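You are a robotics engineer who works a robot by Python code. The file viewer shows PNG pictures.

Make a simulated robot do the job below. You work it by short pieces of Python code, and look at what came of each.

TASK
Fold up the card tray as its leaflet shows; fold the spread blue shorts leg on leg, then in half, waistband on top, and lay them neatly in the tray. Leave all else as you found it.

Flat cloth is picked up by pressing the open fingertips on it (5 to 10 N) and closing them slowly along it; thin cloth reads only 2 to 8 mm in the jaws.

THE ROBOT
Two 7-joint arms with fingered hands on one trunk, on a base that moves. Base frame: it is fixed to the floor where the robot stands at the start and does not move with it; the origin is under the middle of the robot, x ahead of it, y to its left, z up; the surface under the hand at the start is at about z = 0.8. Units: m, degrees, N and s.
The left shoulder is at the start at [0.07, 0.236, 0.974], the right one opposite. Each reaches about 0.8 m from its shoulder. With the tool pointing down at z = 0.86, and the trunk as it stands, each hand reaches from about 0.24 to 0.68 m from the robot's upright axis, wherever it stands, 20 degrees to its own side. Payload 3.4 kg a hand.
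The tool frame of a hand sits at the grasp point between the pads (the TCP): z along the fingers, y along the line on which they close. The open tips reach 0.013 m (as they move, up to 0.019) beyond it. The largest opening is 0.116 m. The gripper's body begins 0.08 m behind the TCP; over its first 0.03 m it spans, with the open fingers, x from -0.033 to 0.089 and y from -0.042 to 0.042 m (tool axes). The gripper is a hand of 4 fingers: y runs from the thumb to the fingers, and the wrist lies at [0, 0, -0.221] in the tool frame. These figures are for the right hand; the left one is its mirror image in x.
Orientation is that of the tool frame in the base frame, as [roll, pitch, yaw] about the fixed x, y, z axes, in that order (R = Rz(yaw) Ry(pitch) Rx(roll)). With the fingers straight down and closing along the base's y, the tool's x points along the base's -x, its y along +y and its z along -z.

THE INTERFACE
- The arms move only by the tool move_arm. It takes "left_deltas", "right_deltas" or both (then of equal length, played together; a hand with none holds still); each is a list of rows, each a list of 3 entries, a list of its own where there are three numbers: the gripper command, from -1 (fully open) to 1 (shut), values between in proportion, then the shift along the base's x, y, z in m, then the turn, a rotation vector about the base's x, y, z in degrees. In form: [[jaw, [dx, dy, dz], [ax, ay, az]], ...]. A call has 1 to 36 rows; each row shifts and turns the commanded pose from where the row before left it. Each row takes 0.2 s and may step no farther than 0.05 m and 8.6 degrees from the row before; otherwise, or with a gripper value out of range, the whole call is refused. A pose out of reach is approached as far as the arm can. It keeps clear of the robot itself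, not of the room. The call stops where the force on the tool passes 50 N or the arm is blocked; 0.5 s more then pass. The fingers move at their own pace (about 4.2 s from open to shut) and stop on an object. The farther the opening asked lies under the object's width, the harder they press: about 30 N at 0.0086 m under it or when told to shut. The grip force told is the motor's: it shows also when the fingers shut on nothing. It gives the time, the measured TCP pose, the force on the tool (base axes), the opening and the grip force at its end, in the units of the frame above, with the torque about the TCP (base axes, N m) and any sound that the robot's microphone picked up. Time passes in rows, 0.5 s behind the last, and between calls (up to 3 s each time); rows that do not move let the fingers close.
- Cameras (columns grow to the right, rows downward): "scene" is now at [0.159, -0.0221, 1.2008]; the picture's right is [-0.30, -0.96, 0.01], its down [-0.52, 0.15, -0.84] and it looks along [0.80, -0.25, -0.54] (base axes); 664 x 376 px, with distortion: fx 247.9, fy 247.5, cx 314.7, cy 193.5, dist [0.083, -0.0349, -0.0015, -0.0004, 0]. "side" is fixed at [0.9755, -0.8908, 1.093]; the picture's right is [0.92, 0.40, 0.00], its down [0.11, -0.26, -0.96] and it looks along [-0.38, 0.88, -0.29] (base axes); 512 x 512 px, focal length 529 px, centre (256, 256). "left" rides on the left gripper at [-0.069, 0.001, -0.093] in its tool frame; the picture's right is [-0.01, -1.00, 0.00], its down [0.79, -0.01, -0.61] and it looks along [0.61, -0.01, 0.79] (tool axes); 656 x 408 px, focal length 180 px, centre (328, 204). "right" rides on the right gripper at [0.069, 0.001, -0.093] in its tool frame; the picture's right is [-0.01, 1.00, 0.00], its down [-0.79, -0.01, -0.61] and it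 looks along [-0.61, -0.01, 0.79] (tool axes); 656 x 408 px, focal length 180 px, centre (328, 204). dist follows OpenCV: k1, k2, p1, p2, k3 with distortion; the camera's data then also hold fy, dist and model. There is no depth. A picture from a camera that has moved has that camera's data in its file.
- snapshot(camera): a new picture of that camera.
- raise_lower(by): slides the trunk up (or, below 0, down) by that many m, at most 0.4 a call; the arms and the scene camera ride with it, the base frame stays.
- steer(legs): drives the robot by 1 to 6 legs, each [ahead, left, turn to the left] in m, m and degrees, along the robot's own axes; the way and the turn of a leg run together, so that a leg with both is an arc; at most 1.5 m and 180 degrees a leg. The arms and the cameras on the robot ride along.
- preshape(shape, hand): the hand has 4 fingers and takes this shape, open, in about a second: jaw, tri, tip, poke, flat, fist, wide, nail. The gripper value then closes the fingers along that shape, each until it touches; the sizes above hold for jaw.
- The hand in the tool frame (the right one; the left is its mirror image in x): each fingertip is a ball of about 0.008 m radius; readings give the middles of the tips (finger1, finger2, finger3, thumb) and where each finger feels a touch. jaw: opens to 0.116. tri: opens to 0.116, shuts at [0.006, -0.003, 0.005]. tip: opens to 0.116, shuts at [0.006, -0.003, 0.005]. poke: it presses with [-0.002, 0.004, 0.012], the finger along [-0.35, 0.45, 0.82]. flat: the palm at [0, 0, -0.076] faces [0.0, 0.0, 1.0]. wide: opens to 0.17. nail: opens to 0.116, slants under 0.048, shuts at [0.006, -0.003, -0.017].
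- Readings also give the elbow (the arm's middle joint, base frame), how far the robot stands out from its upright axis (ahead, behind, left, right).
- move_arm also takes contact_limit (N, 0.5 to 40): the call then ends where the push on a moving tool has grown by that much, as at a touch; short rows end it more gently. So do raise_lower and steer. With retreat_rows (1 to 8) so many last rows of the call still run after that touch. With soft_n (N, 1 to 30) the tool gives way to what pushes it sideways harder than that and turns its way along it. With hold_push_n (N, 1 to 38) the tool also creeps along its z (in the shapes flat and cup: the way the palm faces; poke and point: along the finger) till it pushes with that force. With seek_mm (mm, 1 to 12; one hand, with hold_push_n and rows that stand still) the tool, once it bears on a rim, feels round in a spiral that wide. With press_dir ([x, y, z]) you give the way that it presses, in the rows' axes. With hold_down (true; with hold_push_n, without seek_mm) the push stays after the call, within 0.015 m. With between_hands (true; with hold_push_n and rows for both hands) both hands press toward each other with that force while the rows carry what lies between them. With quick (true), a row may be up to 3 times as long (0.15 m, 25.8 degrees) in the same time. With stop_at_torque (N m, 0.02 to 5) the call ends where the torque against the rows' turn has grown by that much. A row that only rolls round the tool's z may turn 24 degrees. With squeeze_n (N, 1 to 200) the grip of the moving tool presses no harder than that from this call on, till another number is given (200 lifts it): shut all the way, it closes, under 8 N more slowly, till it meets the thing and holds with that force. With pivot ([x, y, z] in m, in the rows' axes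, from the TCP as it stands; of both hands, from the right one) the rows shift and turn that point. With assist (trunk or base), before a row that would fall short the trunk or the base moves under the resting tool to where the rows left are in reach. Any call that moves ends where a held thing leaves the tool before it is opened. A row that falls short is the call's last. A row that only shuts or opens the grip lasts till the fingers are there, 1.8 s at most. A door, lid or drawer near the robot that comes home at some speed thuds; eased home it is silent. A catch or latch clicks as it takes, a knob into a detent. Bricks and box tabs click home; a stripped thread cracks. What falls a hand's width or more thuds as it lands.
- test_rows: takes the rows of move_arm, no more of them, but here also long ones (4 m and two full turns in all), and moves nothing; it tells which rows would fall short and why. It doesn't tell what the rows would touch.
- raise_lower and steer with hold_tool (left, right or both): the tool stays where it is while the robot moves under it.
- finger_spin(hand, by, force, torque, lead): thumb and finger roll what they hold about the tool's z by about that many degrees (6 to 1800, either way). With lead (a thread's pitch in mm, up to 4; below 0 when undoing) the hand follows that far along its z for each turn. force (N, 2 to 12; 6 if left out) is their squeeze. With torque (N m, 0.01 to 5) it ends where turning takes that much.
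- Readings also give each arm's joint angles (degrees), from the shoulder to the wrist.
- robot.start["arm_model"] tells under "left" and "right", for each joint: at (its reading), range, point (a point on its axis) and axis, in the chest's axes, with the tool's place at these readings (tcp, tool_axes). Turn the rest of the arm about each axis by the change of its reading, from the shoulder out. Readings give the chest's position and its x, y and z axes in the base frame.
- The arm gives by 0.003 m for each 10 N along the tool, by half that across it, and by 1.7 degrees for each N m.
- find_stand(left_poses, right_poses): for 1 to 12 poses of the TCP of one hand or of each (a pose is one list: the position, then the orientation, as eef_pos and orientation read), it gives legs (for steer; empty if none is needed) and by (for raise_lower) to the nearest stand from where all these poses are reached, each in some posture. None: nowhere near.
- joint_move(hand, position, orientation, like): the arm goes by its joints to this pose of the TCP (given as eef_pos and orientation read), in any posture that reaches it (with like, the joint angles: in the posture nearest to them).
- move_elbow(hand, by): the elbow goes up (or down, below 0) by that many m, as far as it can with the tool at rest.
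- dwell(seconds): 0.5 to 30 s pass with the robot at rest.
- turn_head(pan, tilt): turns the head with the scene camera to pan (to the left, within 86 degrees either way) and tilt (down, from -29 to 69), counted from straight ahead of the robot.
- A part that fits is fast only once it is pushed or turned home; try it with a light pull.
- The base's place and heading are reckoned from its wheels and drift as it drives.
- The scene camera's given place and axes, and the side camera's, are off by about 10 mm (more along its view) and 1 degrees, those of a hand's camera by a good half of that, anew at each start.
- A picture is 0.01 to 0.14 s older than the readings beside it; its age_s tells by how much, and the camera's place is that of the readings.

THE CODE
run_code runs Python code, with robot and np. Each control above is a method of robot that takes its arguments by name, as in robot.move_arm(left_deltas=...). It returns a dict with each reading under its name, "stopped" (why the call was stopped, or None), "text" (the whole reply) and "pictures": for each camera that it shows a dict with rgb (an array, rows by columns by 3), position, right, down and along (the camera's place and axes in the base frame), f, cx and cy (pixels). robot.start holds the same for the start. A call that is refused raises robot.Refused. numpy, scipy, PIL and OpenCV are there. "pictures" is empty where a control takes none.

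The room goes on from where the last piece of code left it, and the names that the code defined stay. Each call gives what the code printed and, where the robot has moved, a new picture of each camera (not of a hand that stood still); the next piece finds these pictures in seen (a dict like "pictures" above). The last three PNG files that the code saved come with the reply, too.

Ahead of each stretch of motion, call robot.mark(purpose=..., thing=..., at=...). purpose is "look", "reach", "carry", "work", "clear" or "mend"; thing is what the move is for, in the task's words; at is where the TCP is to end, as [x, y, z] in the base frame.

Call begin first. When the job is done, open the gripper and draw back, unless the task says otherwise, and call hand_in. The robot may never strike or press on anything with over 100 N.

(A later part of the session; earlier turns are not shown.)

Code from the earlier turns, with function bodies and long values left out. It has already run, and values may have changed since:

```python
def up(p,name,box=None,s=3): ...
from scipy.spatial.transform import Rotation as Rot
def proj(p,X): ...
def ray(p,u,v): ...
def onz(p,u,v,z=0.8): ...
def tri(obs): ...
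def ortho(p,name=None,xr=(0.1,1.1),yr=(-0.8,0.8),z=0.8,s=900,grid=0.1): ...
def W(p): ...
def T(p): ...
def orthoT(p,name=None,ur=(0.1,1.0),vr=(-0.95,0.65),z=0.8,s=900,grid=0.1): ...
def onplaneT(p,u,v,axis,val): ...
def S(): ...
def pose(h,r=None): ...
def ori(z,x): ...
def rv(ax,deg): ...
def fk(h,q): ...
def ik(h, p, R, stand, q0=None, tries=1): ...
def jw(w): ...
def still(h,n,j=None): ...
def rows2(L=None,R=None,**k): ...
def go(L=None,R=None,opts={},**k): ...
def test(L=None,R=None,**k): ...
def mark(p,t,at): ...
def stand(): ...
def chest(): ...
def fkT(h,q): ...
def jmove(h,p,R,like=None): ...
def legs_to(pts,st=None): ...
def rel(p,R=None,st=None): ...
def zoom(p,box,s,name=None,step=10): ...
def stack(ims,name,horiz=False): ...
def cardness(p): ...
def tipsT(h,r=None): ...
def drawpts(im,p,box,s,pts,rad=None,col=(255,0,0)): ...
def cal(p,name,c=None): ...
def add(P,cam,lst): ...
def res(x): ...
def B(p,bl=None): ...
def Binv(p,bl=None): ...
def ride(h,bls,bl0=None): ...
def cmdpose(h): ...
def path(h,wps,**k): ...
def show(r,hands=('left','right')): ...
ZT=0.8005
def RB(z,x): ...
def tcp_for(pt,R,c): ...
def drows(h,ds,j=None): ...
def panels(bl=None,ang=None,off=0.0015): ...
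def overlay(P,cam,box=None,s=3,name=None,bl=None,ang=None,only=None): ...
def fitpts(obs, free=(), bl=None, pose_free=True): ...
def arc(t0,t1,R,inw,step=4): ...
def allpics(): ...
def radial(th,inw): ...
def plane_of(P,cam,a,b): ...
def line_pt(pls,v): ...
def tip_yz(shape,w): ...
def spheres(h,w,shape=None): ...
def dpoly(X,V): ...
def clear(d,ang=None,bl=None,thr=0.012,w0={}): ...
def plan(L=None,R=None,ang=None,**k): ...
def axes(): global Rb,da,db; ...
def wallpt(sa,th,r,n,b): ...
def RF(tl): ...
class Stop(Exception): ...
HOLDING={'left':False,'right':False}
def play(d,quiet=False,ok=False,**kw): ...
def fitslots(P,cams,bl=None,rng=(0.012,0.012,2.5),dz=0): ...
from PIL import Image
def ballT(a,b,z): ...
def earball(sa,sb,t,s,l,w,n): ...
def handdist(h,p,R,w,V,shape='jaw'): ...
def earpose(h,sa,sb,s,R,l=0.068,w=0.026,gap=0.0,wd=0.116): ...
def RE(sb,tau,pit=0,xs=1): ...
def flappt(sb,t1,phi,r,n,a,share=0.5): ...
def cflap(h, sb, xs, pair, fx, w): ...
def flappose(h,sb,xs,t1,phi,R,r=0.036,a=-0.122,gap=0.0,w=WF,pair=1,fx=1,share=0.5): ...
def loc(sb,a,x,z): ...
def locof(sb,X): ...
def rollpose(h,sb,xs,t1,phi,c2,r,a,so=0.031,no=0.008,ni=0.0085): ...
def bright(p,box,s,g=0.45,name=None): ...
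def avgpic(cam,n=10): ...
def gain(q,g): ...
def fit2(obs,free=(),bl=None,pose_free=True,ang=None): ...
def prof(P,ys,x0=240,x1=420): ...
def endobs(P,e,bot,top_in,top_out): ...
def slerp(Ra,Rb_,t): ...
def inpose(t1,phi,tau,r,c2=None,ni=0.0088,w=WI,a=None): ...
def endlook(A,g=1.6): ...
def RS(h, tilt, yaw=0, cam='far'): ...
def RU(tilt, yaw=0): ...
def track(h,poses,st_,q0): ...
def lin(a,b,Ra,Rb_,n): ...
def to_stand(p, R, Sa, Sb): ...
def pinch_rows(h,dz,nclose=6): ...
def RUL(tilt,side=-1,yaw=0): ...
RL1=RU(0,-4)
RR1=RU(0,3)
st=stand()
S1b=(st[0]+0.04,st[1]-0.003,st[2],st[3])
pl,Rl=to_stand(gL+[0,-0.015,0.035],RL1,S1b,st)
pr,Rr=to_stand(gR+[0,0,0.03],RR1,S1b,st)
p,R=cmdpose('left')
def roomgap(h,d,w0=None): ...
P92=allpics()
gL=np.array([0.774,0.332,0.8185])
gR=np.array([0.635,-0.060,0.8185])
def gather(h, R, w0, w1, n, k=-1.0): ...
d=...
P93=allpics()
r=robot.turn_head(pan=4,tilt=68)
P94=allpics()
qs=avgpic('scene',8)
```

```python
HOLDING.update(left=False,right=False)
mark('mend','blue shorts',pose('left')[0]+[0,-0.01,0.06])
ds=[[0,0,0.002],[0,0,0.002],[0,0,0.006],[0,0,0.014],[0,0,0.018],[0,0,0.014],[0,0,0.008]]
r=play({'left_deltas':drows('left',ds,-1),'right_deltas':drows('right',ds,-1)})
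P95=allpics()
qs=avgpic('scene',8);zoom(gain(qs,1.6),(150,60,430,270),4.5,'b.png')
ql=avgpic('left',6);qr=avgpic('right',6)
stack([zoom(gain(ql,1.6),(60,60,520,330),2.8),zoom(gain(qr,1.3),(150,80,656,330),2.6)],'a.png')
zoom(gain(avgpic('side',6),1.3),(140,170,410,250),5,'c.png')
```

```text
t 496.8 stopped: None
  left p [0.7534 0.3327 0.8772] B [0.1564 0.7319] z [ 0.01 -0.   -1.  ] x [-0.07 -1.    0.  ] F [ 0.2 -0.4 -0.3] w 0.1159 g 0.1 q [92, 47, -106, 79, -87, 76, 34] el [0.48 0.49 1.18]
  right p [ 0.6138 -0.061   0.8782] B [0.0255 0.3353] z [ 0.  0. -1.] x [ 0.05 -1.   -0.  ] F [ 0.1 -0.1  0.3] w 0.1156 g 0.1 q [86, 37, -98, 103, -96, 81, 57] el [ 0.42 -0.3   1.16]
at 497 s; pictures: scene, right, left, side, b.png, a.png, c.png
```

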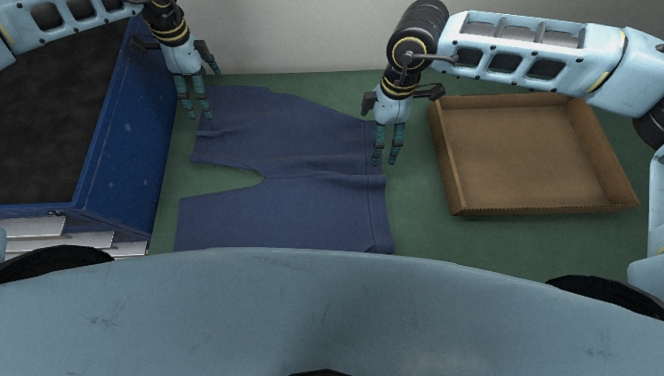

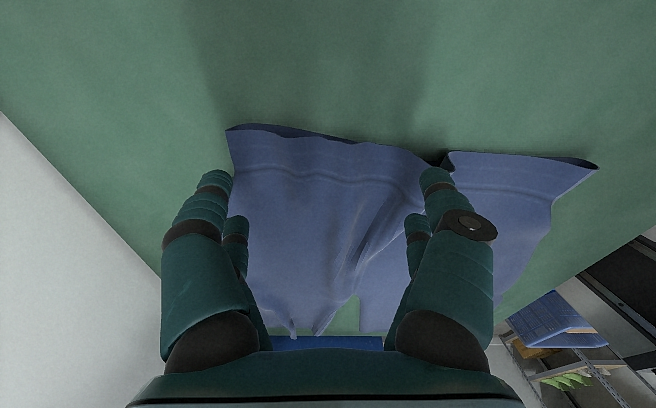

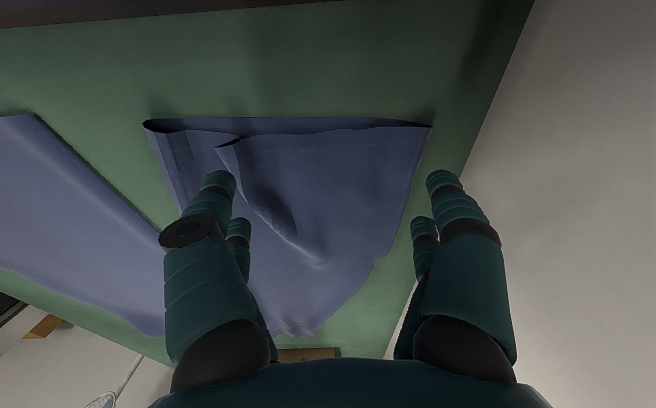

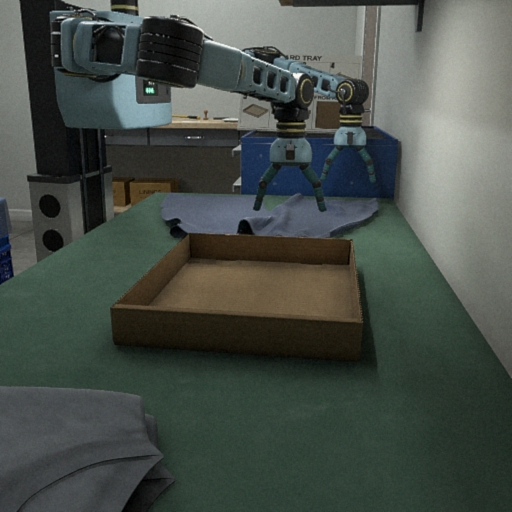

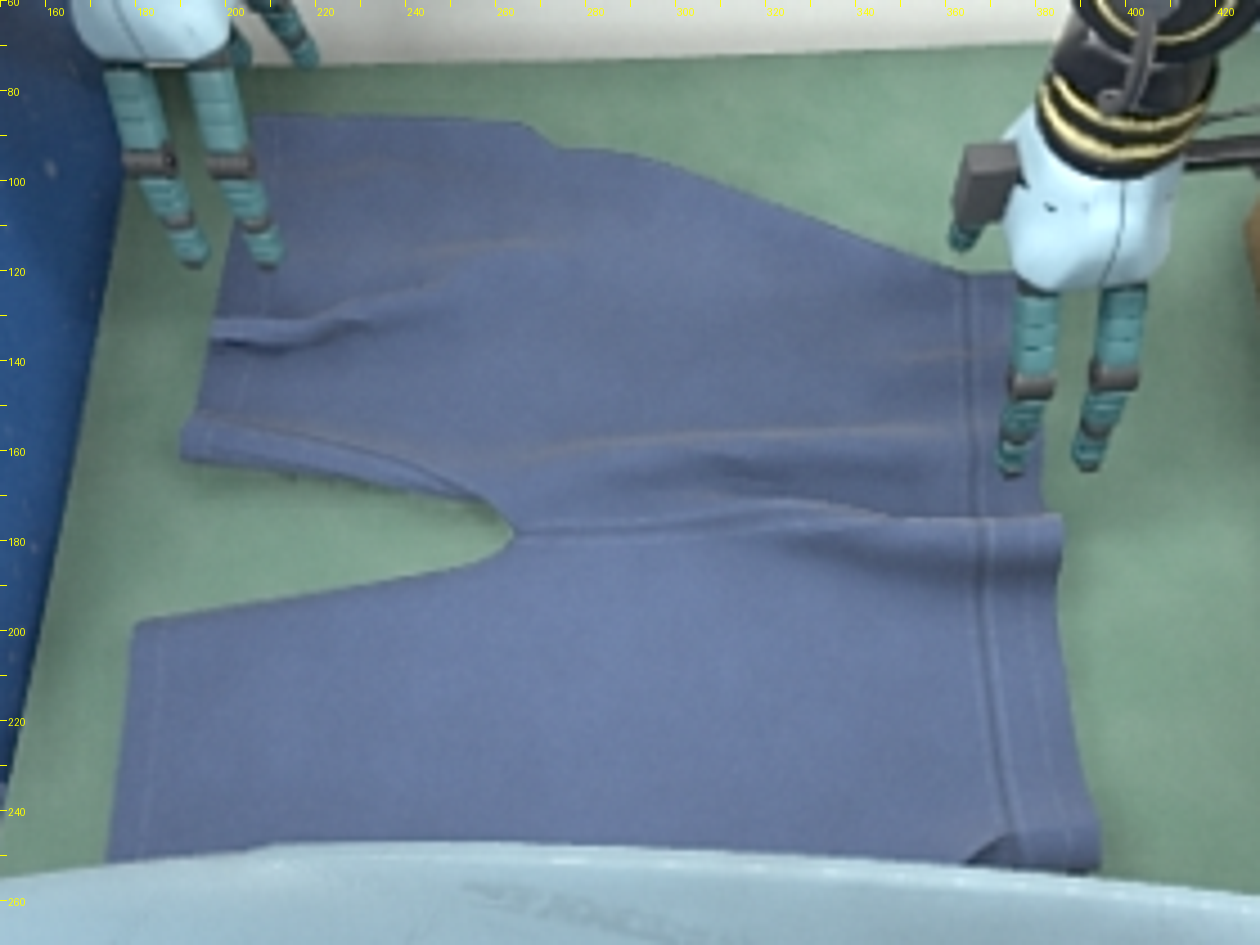

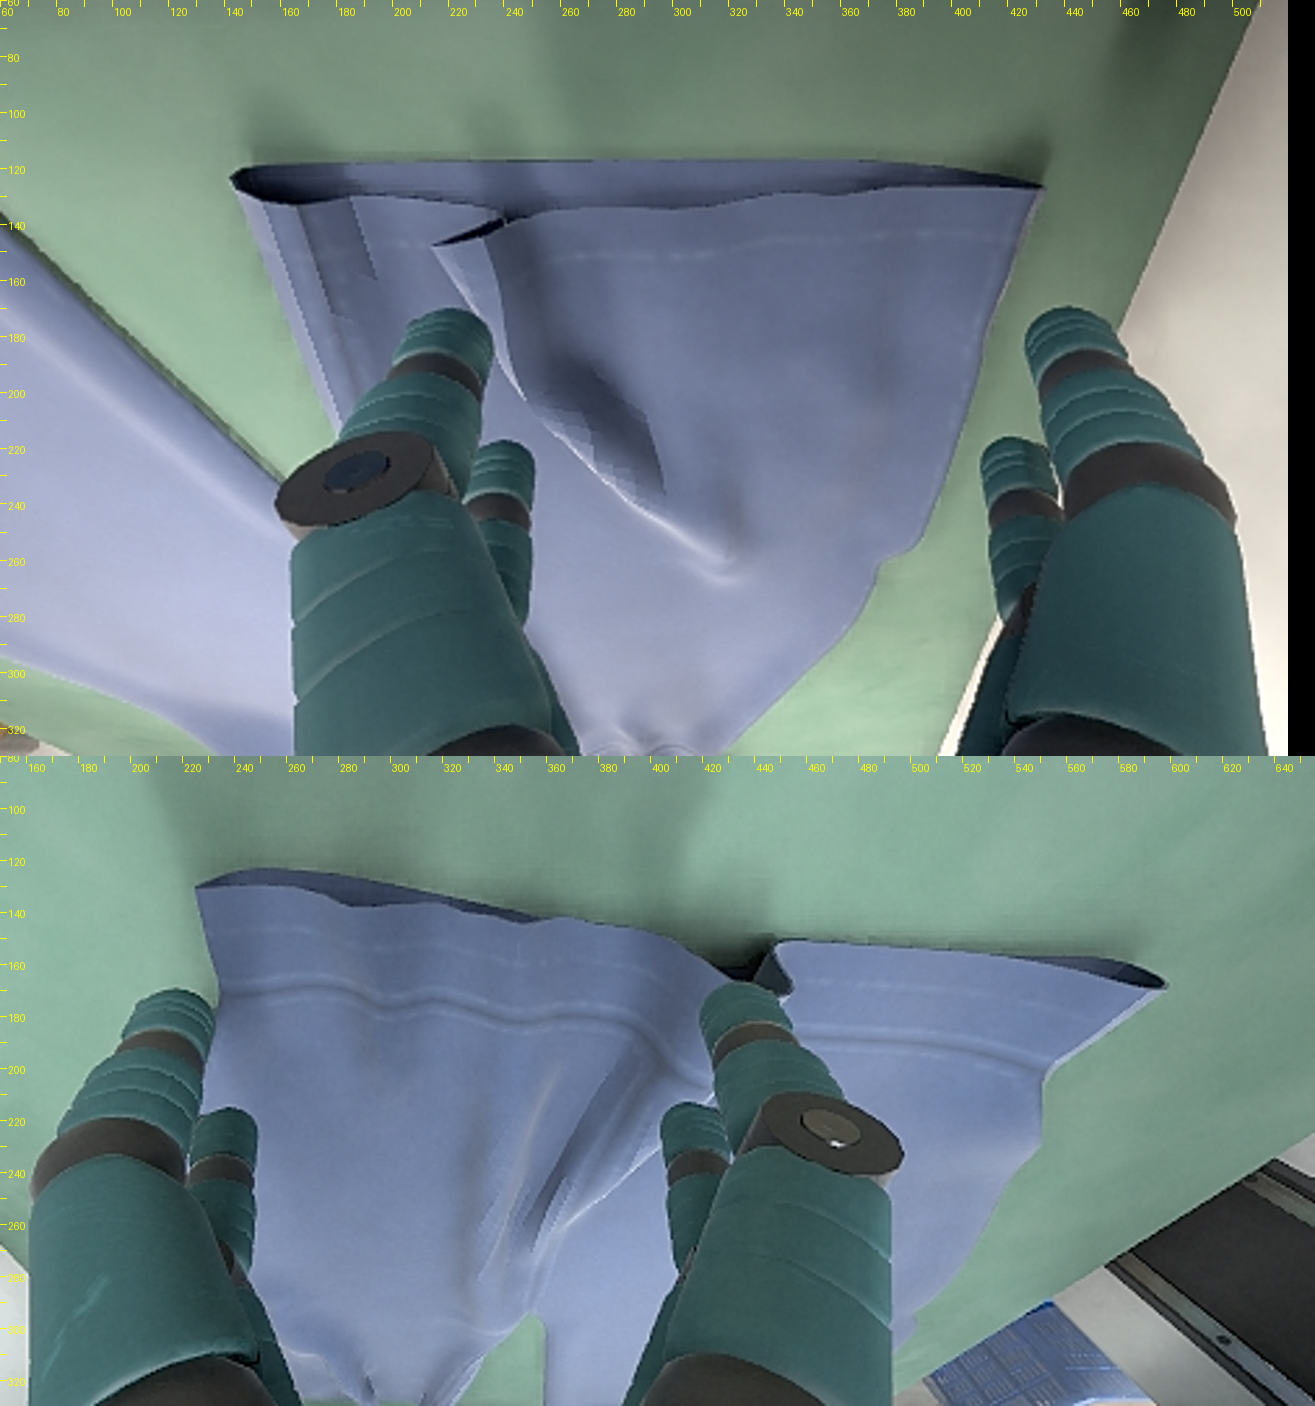

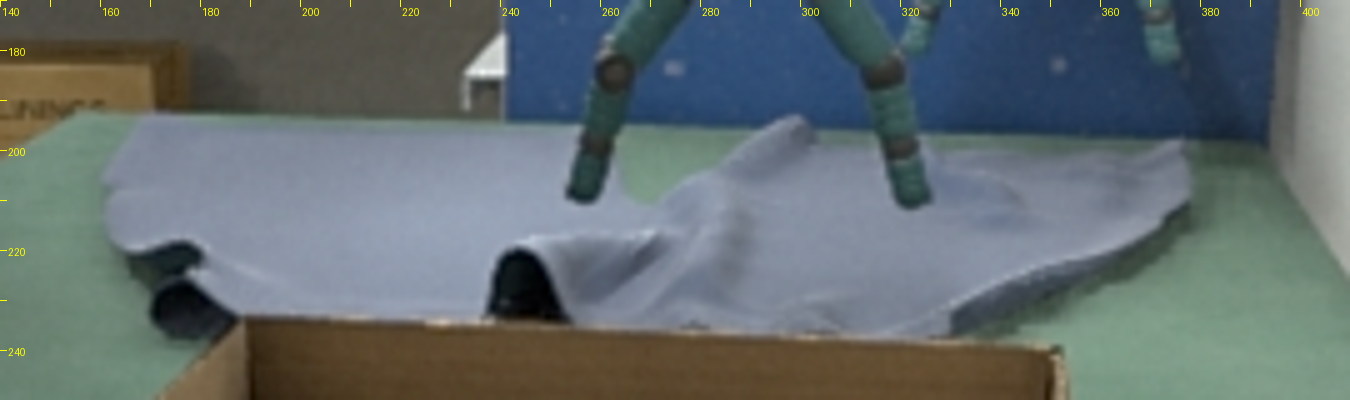

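```python
cs=cal(P95['scene'],'scene');cr=cal(P95['right'],'right');cl=cal(P95['left'],'left');cd=cal(P95['side'],'side')
X,e=tri([(cs,386,174),(cr,447,152),(cd,243.5,220)]);print('ridge crest at band',np.round(T(X),3),e)
X,e=tri([(cs,394,252),(cr,598,168)]);print('near waist corner',np.round(T(X),3),e)
X,e=tri([(cs,197,134),(cl,215,147)]);print('hem pleat',np.round(T(X),3),e)
X,e=tri([(cs,190.5,162),(cl,142,123)]);print('far inner hem',np.round(T(X),3),e)
print('far waist',onplaneT(cr,225,130,2,0.806),'far hem',onplaneT(cl,433,126,2,0.806),'pleat foot',onplaneT(cl,250,136,2,0.804),onplaneT(cl,186,130,2,0.804))
orthoT(cs,'a.png',ur=(0.33,0.9),vr=(-0.15,0.45),z=0.803,s=1800,grid=0.05)
```

```text
ridge crest at band [ 0.526 -0.082  0.845] [array([3.3, 1.6]), array([-3. ,  9.6]), array([2. , 1.1])]
near waist corner [ 0.363 -0.071  0.82 ] [array([0., 0.]), array([-0.1,  0. ])]
hem pleat [0.668 0.364 0.831] [array([-0.4,  0.2]), array([1.1, 1. ])]
far inner hem [0.604 0.381 0.81 ] [array([-0.1,  0. ]), array([0.4, 0.3])]
far waist [ 0.7028 -0.0874  0.806 ] far hem [0.8437 0.3615 0.806 ] pleat foot [0.685  0.3634 0.804 ] [0.6321 0.3721 0.804 ]
at 497 s; pictures: a.png
```

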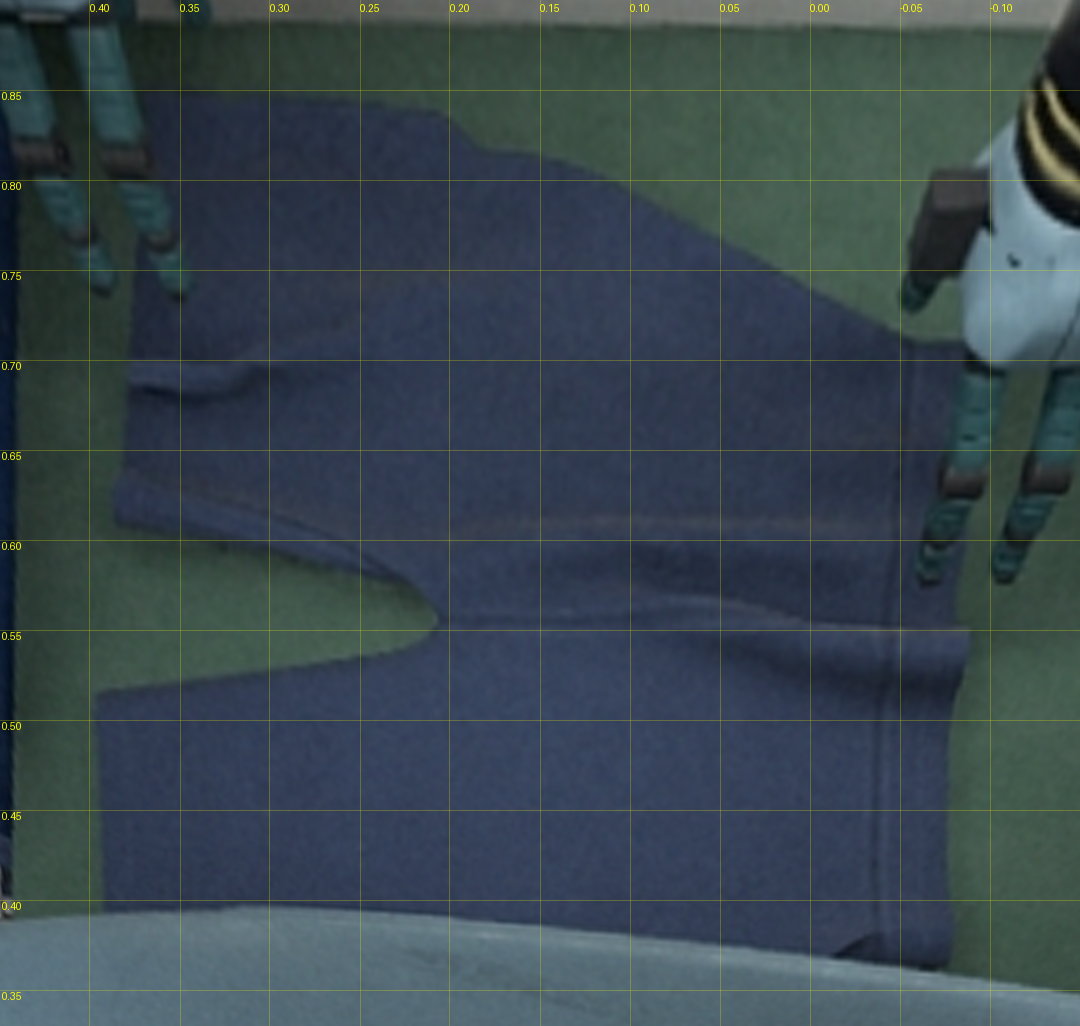

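```python
wS=0.098;yS=0.007+0.51*wS
gL=np.array([0.8437-0.031-yS,0.331,0.8185]);gR=np.array([0.703-0.031-yS,-0.056,0.8185])
RL1=RU(0,-3);RR1=RU(0,0)
mark('reach','blue shorts',gL)
r=go(L=[(gL+[0,0,0.035],RL1,jw(wS)),(gL,RL1,jw(wS))],R=[(gR+[0,0,0.035],RR1,jw(wS)),(gR,RR1,jw(wS))],vmax=0.014)
mark('work','blue shorts',gL+[-0.035,0,-0.004])
d={h+'_deltas':drows(h,[[0,0,-0.002],[0,0,-0.002]])+still(h,3)+drows(h,[[-x,0,0] for x in (0.003,0.005,0.007,0.007,0.007,0.006)]) for h in('left','right')}
r=play(d,ok=True,hold_push_n=6,press_dir=[0,0,-1])
def clothlook(sbox=(150,60,430,270),lbox=(120,60,540,300),rbox=(120,60,540,300),dbox=(140,170,410,250)):
    P=allpics()
    zoom(gain(avgpic('scene',6),1.6),sbox,1200/(sbox[2]-sbox[0]),'b.png',step=20)
    stack([zoom(gain(avgpic('left',4),1.6),lbox,1200/(lbox[2]-lbox[0]),step=20),zoom(gain(avgpic('right',4),1.3),rbox,1200/(rbox[2]-rbox[0]),step=20)],'a.png')
    zoom(gain(avgpic('side',6),1.3),dbox,1300/(dbox[2]-dbox[0]),'c.png');return P
P96=clothlook()
```

```text
t 498.5 stopped: None
  left p [0.7556 0.3313 0.8186] B [0.1586 0.7306] z [ 0. -0. -1.] x [-0.06 -1.    0.  ] F [0.  0.  0.5] w 0.0989 g 0.1 q [86, 44, -106, 74, -88, 69, 33] el [0.49 0.48 1.15]
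  right p [ 0.6154 -0.0559  0.8186] B [0.027  0.3405] z [-0.  0. -1.] x [ 0. -1. -0.] F [ 0.7 -0.1  0.2] w 0.0979 g 0.1 q [80, 34, -100, 98, -101, 75, 60] el [ 0.42 -0.29  1.13]
t 501.4 stopped: None
  left p [0.7228 0.3306 0.8143] B [0.1259 0.7292] z [ 0. -0. -1.] x [-0.06 -1.    0.  ] F [ 3. -1.  6.] w 0.0969 g 0.1 q [86, 49, -108, 84, -91, 68, 39] el [0.47 0.5  1.15]
  right p [ 0.5826 -0.0564  0.815 ] B [-0.0058  0.3392] z [ 0.  0. -1.] x [-0. -1. -0.] F [3.9 0.7 5.7] w 0.0959 g 0.0 q [80, 38, -102, 106, -105, 75, 65] el [ 0.41 -0.31  1.13]
at 501 s; pictures: scene, right, left, side, b.png, a.png, c.png
```

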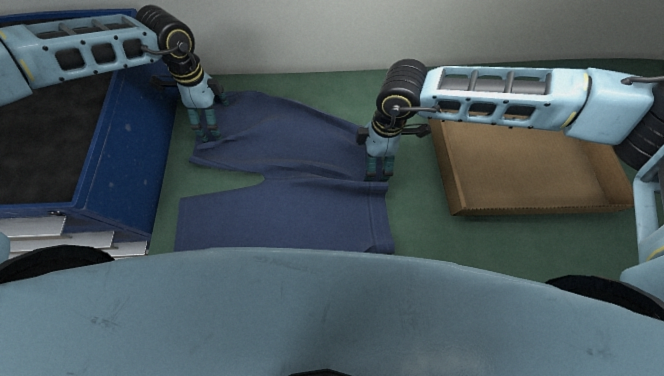

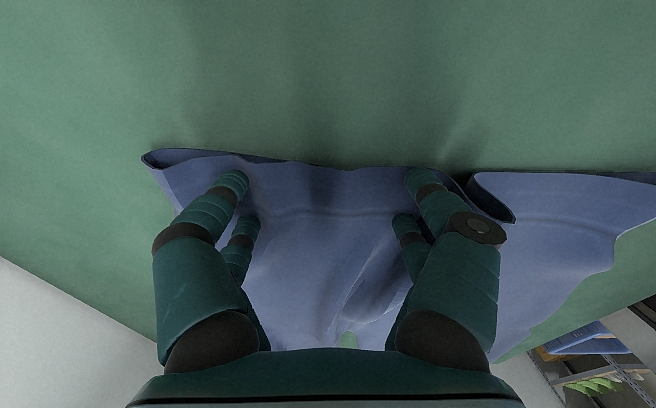

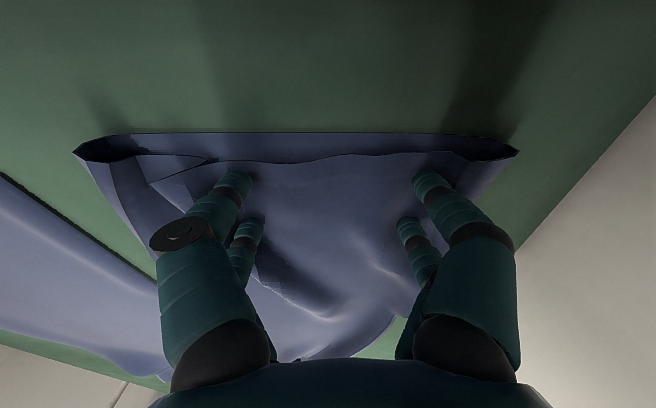

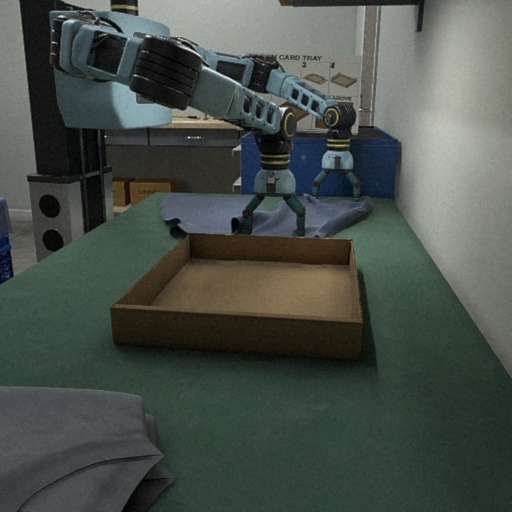

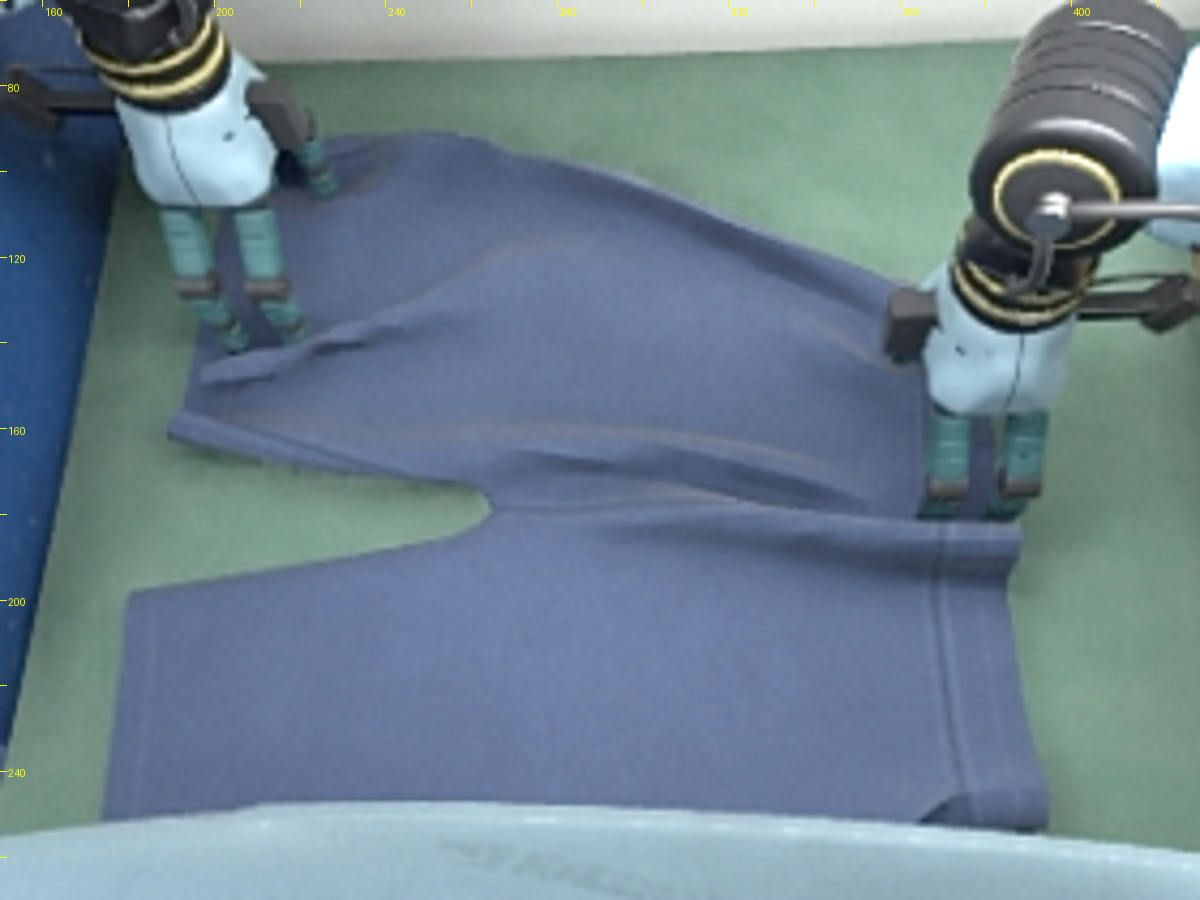

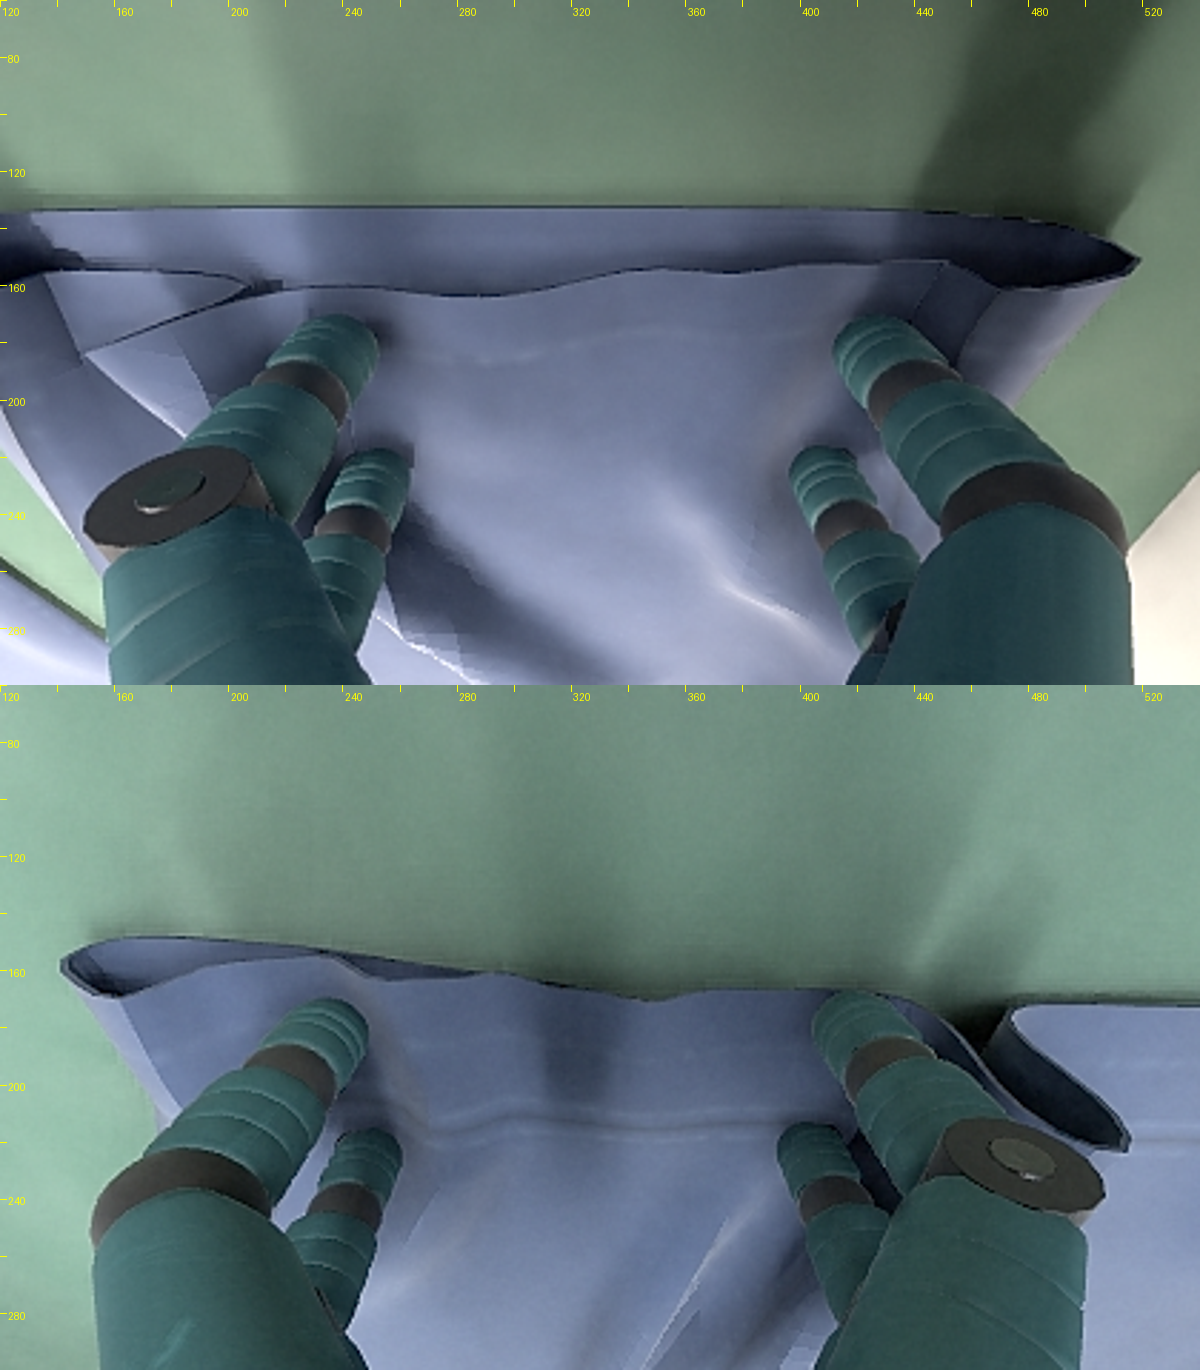

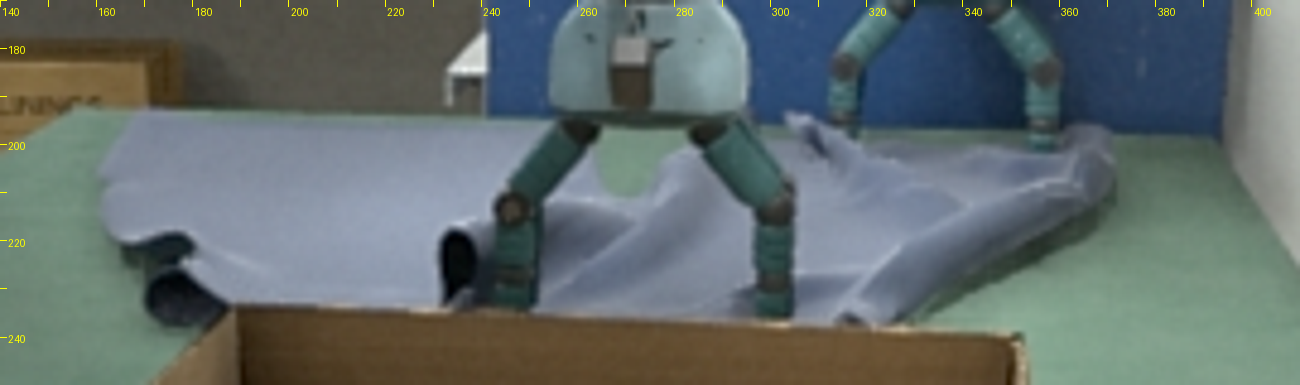

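```python
wP=0.048
pl,_=pose('left');pr,_=pose('right')
RR1=RU(0,-15);RL1=RU(0,-3)
hl=np.array([0.806,0.329,0.850]);hr=np.array([0.668,-0.055,0.848])
mark('reach','blue shorts',hl)
r=go(L=[(pl+[0,0,0.008],None,jw(wS)),(pl+[0.002,0,0.034],None,jw(wS)),(hl,RL1,jw(wP))],R=[(pr+[0,0,0.008],None,jw(wS)),(pr+[0.004,0,0.036],None,jw(wS)),(hr,RR1,jw(wP))],vmax=0.011)
P97=clothlook()
orthoT(cal(P97['left'],'left'),'d.png',ur=(0.72,0.89),vr=(0.24,0.42),z=0.812,s=3400,grid=0.02)
orthoT(cal(P97['right'],'right'),'e.png',ur=(0.58,0.75),vr=(-0.12,0.06),z=0.81,s=3400,grid=0.02)
stack([Image.open('d.png'),Image.open('e.png')],'b.png',True)
Image.open('a.png').save('a.png');Image.open('c.png').save('c.png')
```

```text
t 505.3 stopped: None
  left p [0.8044 0.3305 0.8491] B [0.2074 0.7309] z [-0.01 -0.   -1.  ] x [-0.05 -1.    0.  ] F [ 0.   0.  -0.2] w 0.0483 g 0.0 q [86, 34, -102, 54, -84, 76, 23] el [0.51 0.44 1.15]
  right p [ 0.6668 -0.0544  0.8477] B [0.0784 0.343 ] z [-0. -0. -1.] x [-0.26 -0.97  0.  ] F [ 0.4 -0.4  0.4] w 0.0476 g 0.0 q [82, 28, -96, 85, -97, 79, 67] el [ 0.44 -0.27  1.14]
at 505 s; pictures: scene, right, left, side, b.png, a.png, c.png
```

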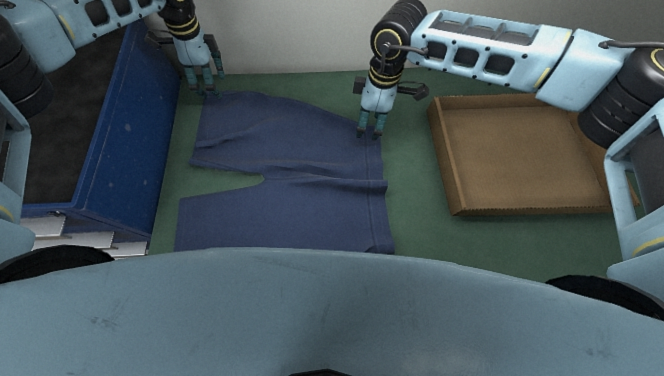

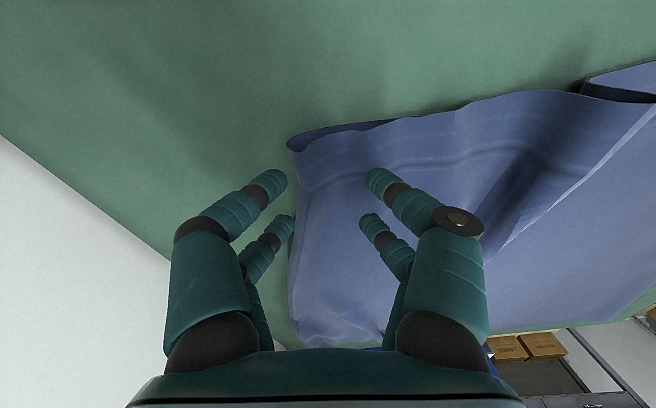

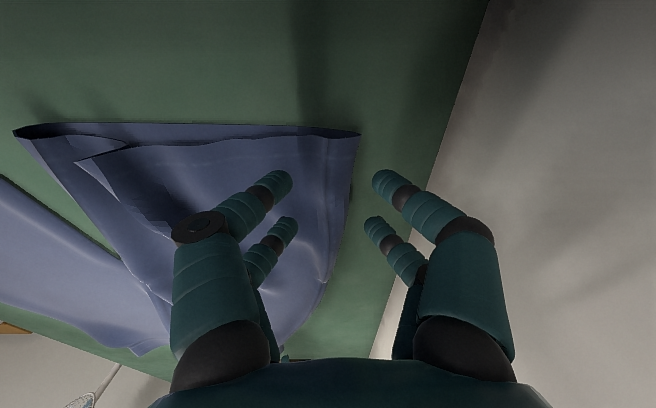

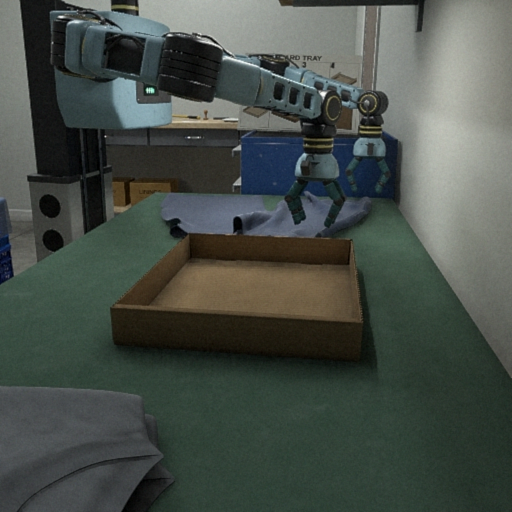

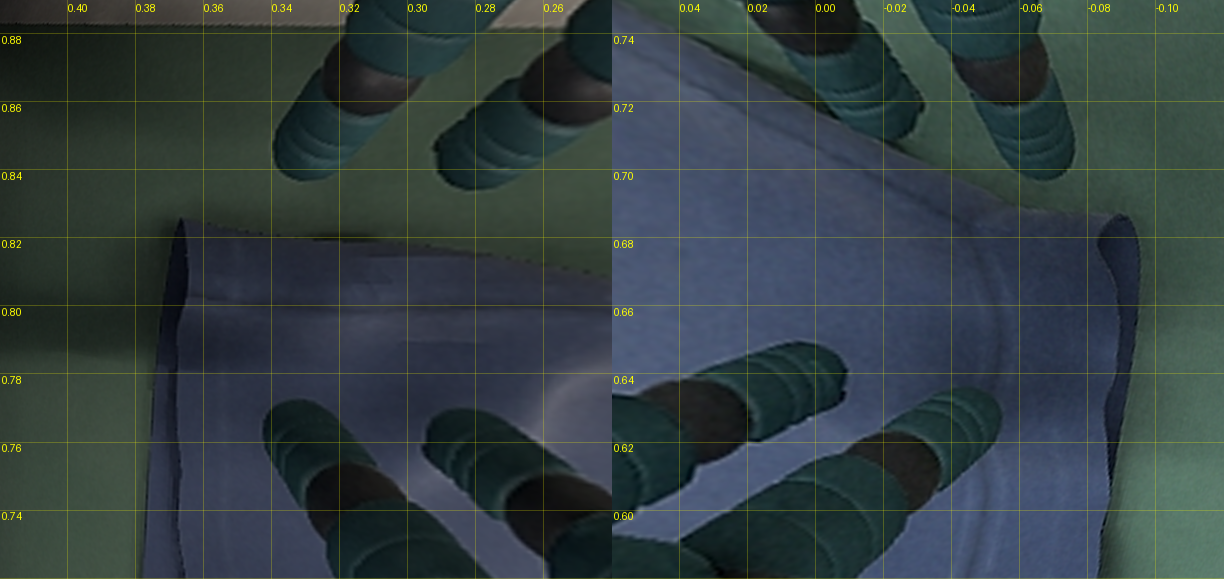

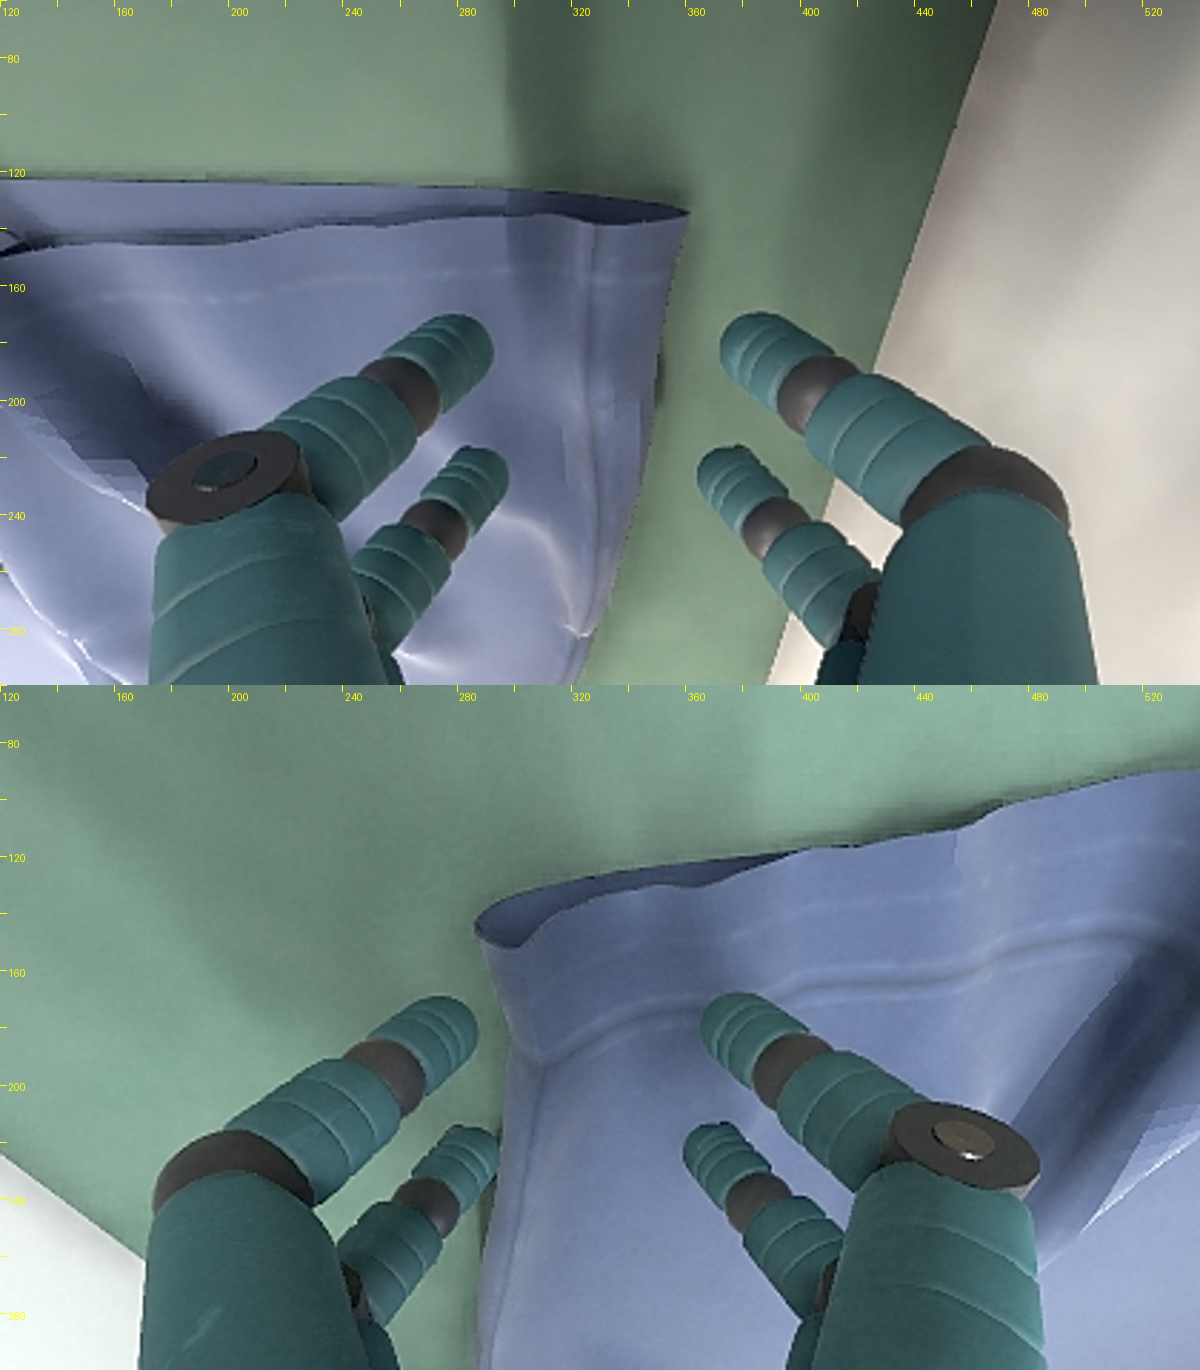

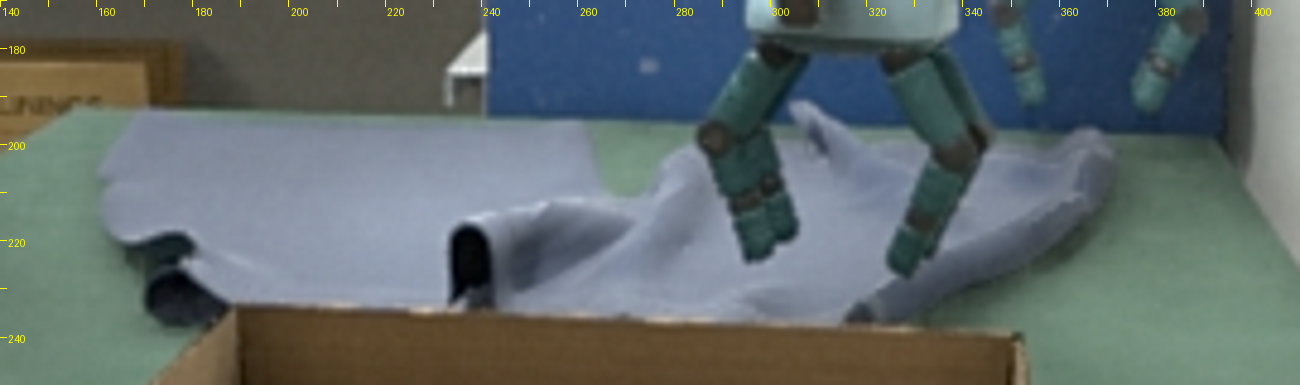

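```python
gL=np.array([0.8035,0.332,0.8175]);gR=np.array([0.6745,-0.049,0.8175])
mark('reach','blue shorts',gL)
r=go(L=[(gL+[0,0,0.018],RL1),(gL,RL1)],R=[(gR+[0.001,0,0.018],RR1),(gR,RR1)],vmax=0.012)
def closing(h,R,tot,n=7):
    e=R[:,1]*np.sign(R[0,1]);return [[1,W(-e*tot/n).tolist(),[0,0,0]] for _ in range(n)]
mark('work','blue shorts',gL+[-0.014,0,-0.003])
HOLDING.update(left=True,right=True)
d={h+'_deltas':drows(h,[[0,0,-0.0015]])+still(h,2)+closing(h,R,0.014)+still(h,2,1) for h,R in(('left',RL1),('right',RR1))}
r=play(d,ok=True,hold_push_n=3,press_dir=[0,0,-1],squeeze_n=15)
P98=clothlook(lbox=(220,120,440,280),rbox=(220,120,440,280))
print(np.round(tipsT('left'),3),np.round(tipsT('right'),3))
```

```text
t 506.7 stopped: None
  left p [0.8031 0.3314 0.8174] B [0.2061 0.7318] z [-0.    0.01 -1.  ] x [-0.05 -1.   -0.01] F [0.5 0.2 0.9] w 0.0483 g 0.0 q [82, 33, -103, 52, -85, 72, 23] el [0.51 0.43 1.14]
  right p [ 0.6743 -0.0491  0.8176] B [0.0858 0.3485] z [-0.01 -0.   -1.  ] x [-0.26 -0.97  0.  ] F [0.9 0.1 0.8] w 0.0476 g 0.0 q [79, 25, -97, 80, -99, 76, 65] el [ 0.45 -0.25  1.12]
t 509.7 stopped: None
  left p [0.7892 0.3306 0.8155] B [0.1923 0.7307] z [ 0.01  0.   -1.  ] x [-0.06 -1.   -0.  ] F [ 1.3 -0.5  2.7] w 0.0112 g 15.1 q [83, 37, -104, 60, -87, 71, 26] el [0.5  0.45 1.14]
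  right p [ 0.6617 -0.0456  0.8172] B [0.0731 0.3517] z [-0.  0. -1.] x [-0.26 -0.97 -0.  ] F [1.7 0.2 4.9] w 0.0 g 14.0 q [79, 27, -97, 84, -100, 76, 68] el [ 0.44 -0.26  1.12]
   left_mean force : [1.57, 0.28, 3.32]
   right_mean force : [0.73, 0.92, 4.28]
[[0.78  0.35  0.813]
 [0.772 0.312 0.812]
 [0.802 0.31  0.814]
 [0.799 0.349 0.812]] [[ 0.632 -0.058  0.813]
 [ 0.655 -0.025  0.811]
 [ 0.673 -0.029  0.812]
 [ 0.658 -0.064  0.812]]
at 510 s; pictures: scene, right, left, side, b.png, a.png, c.png
```

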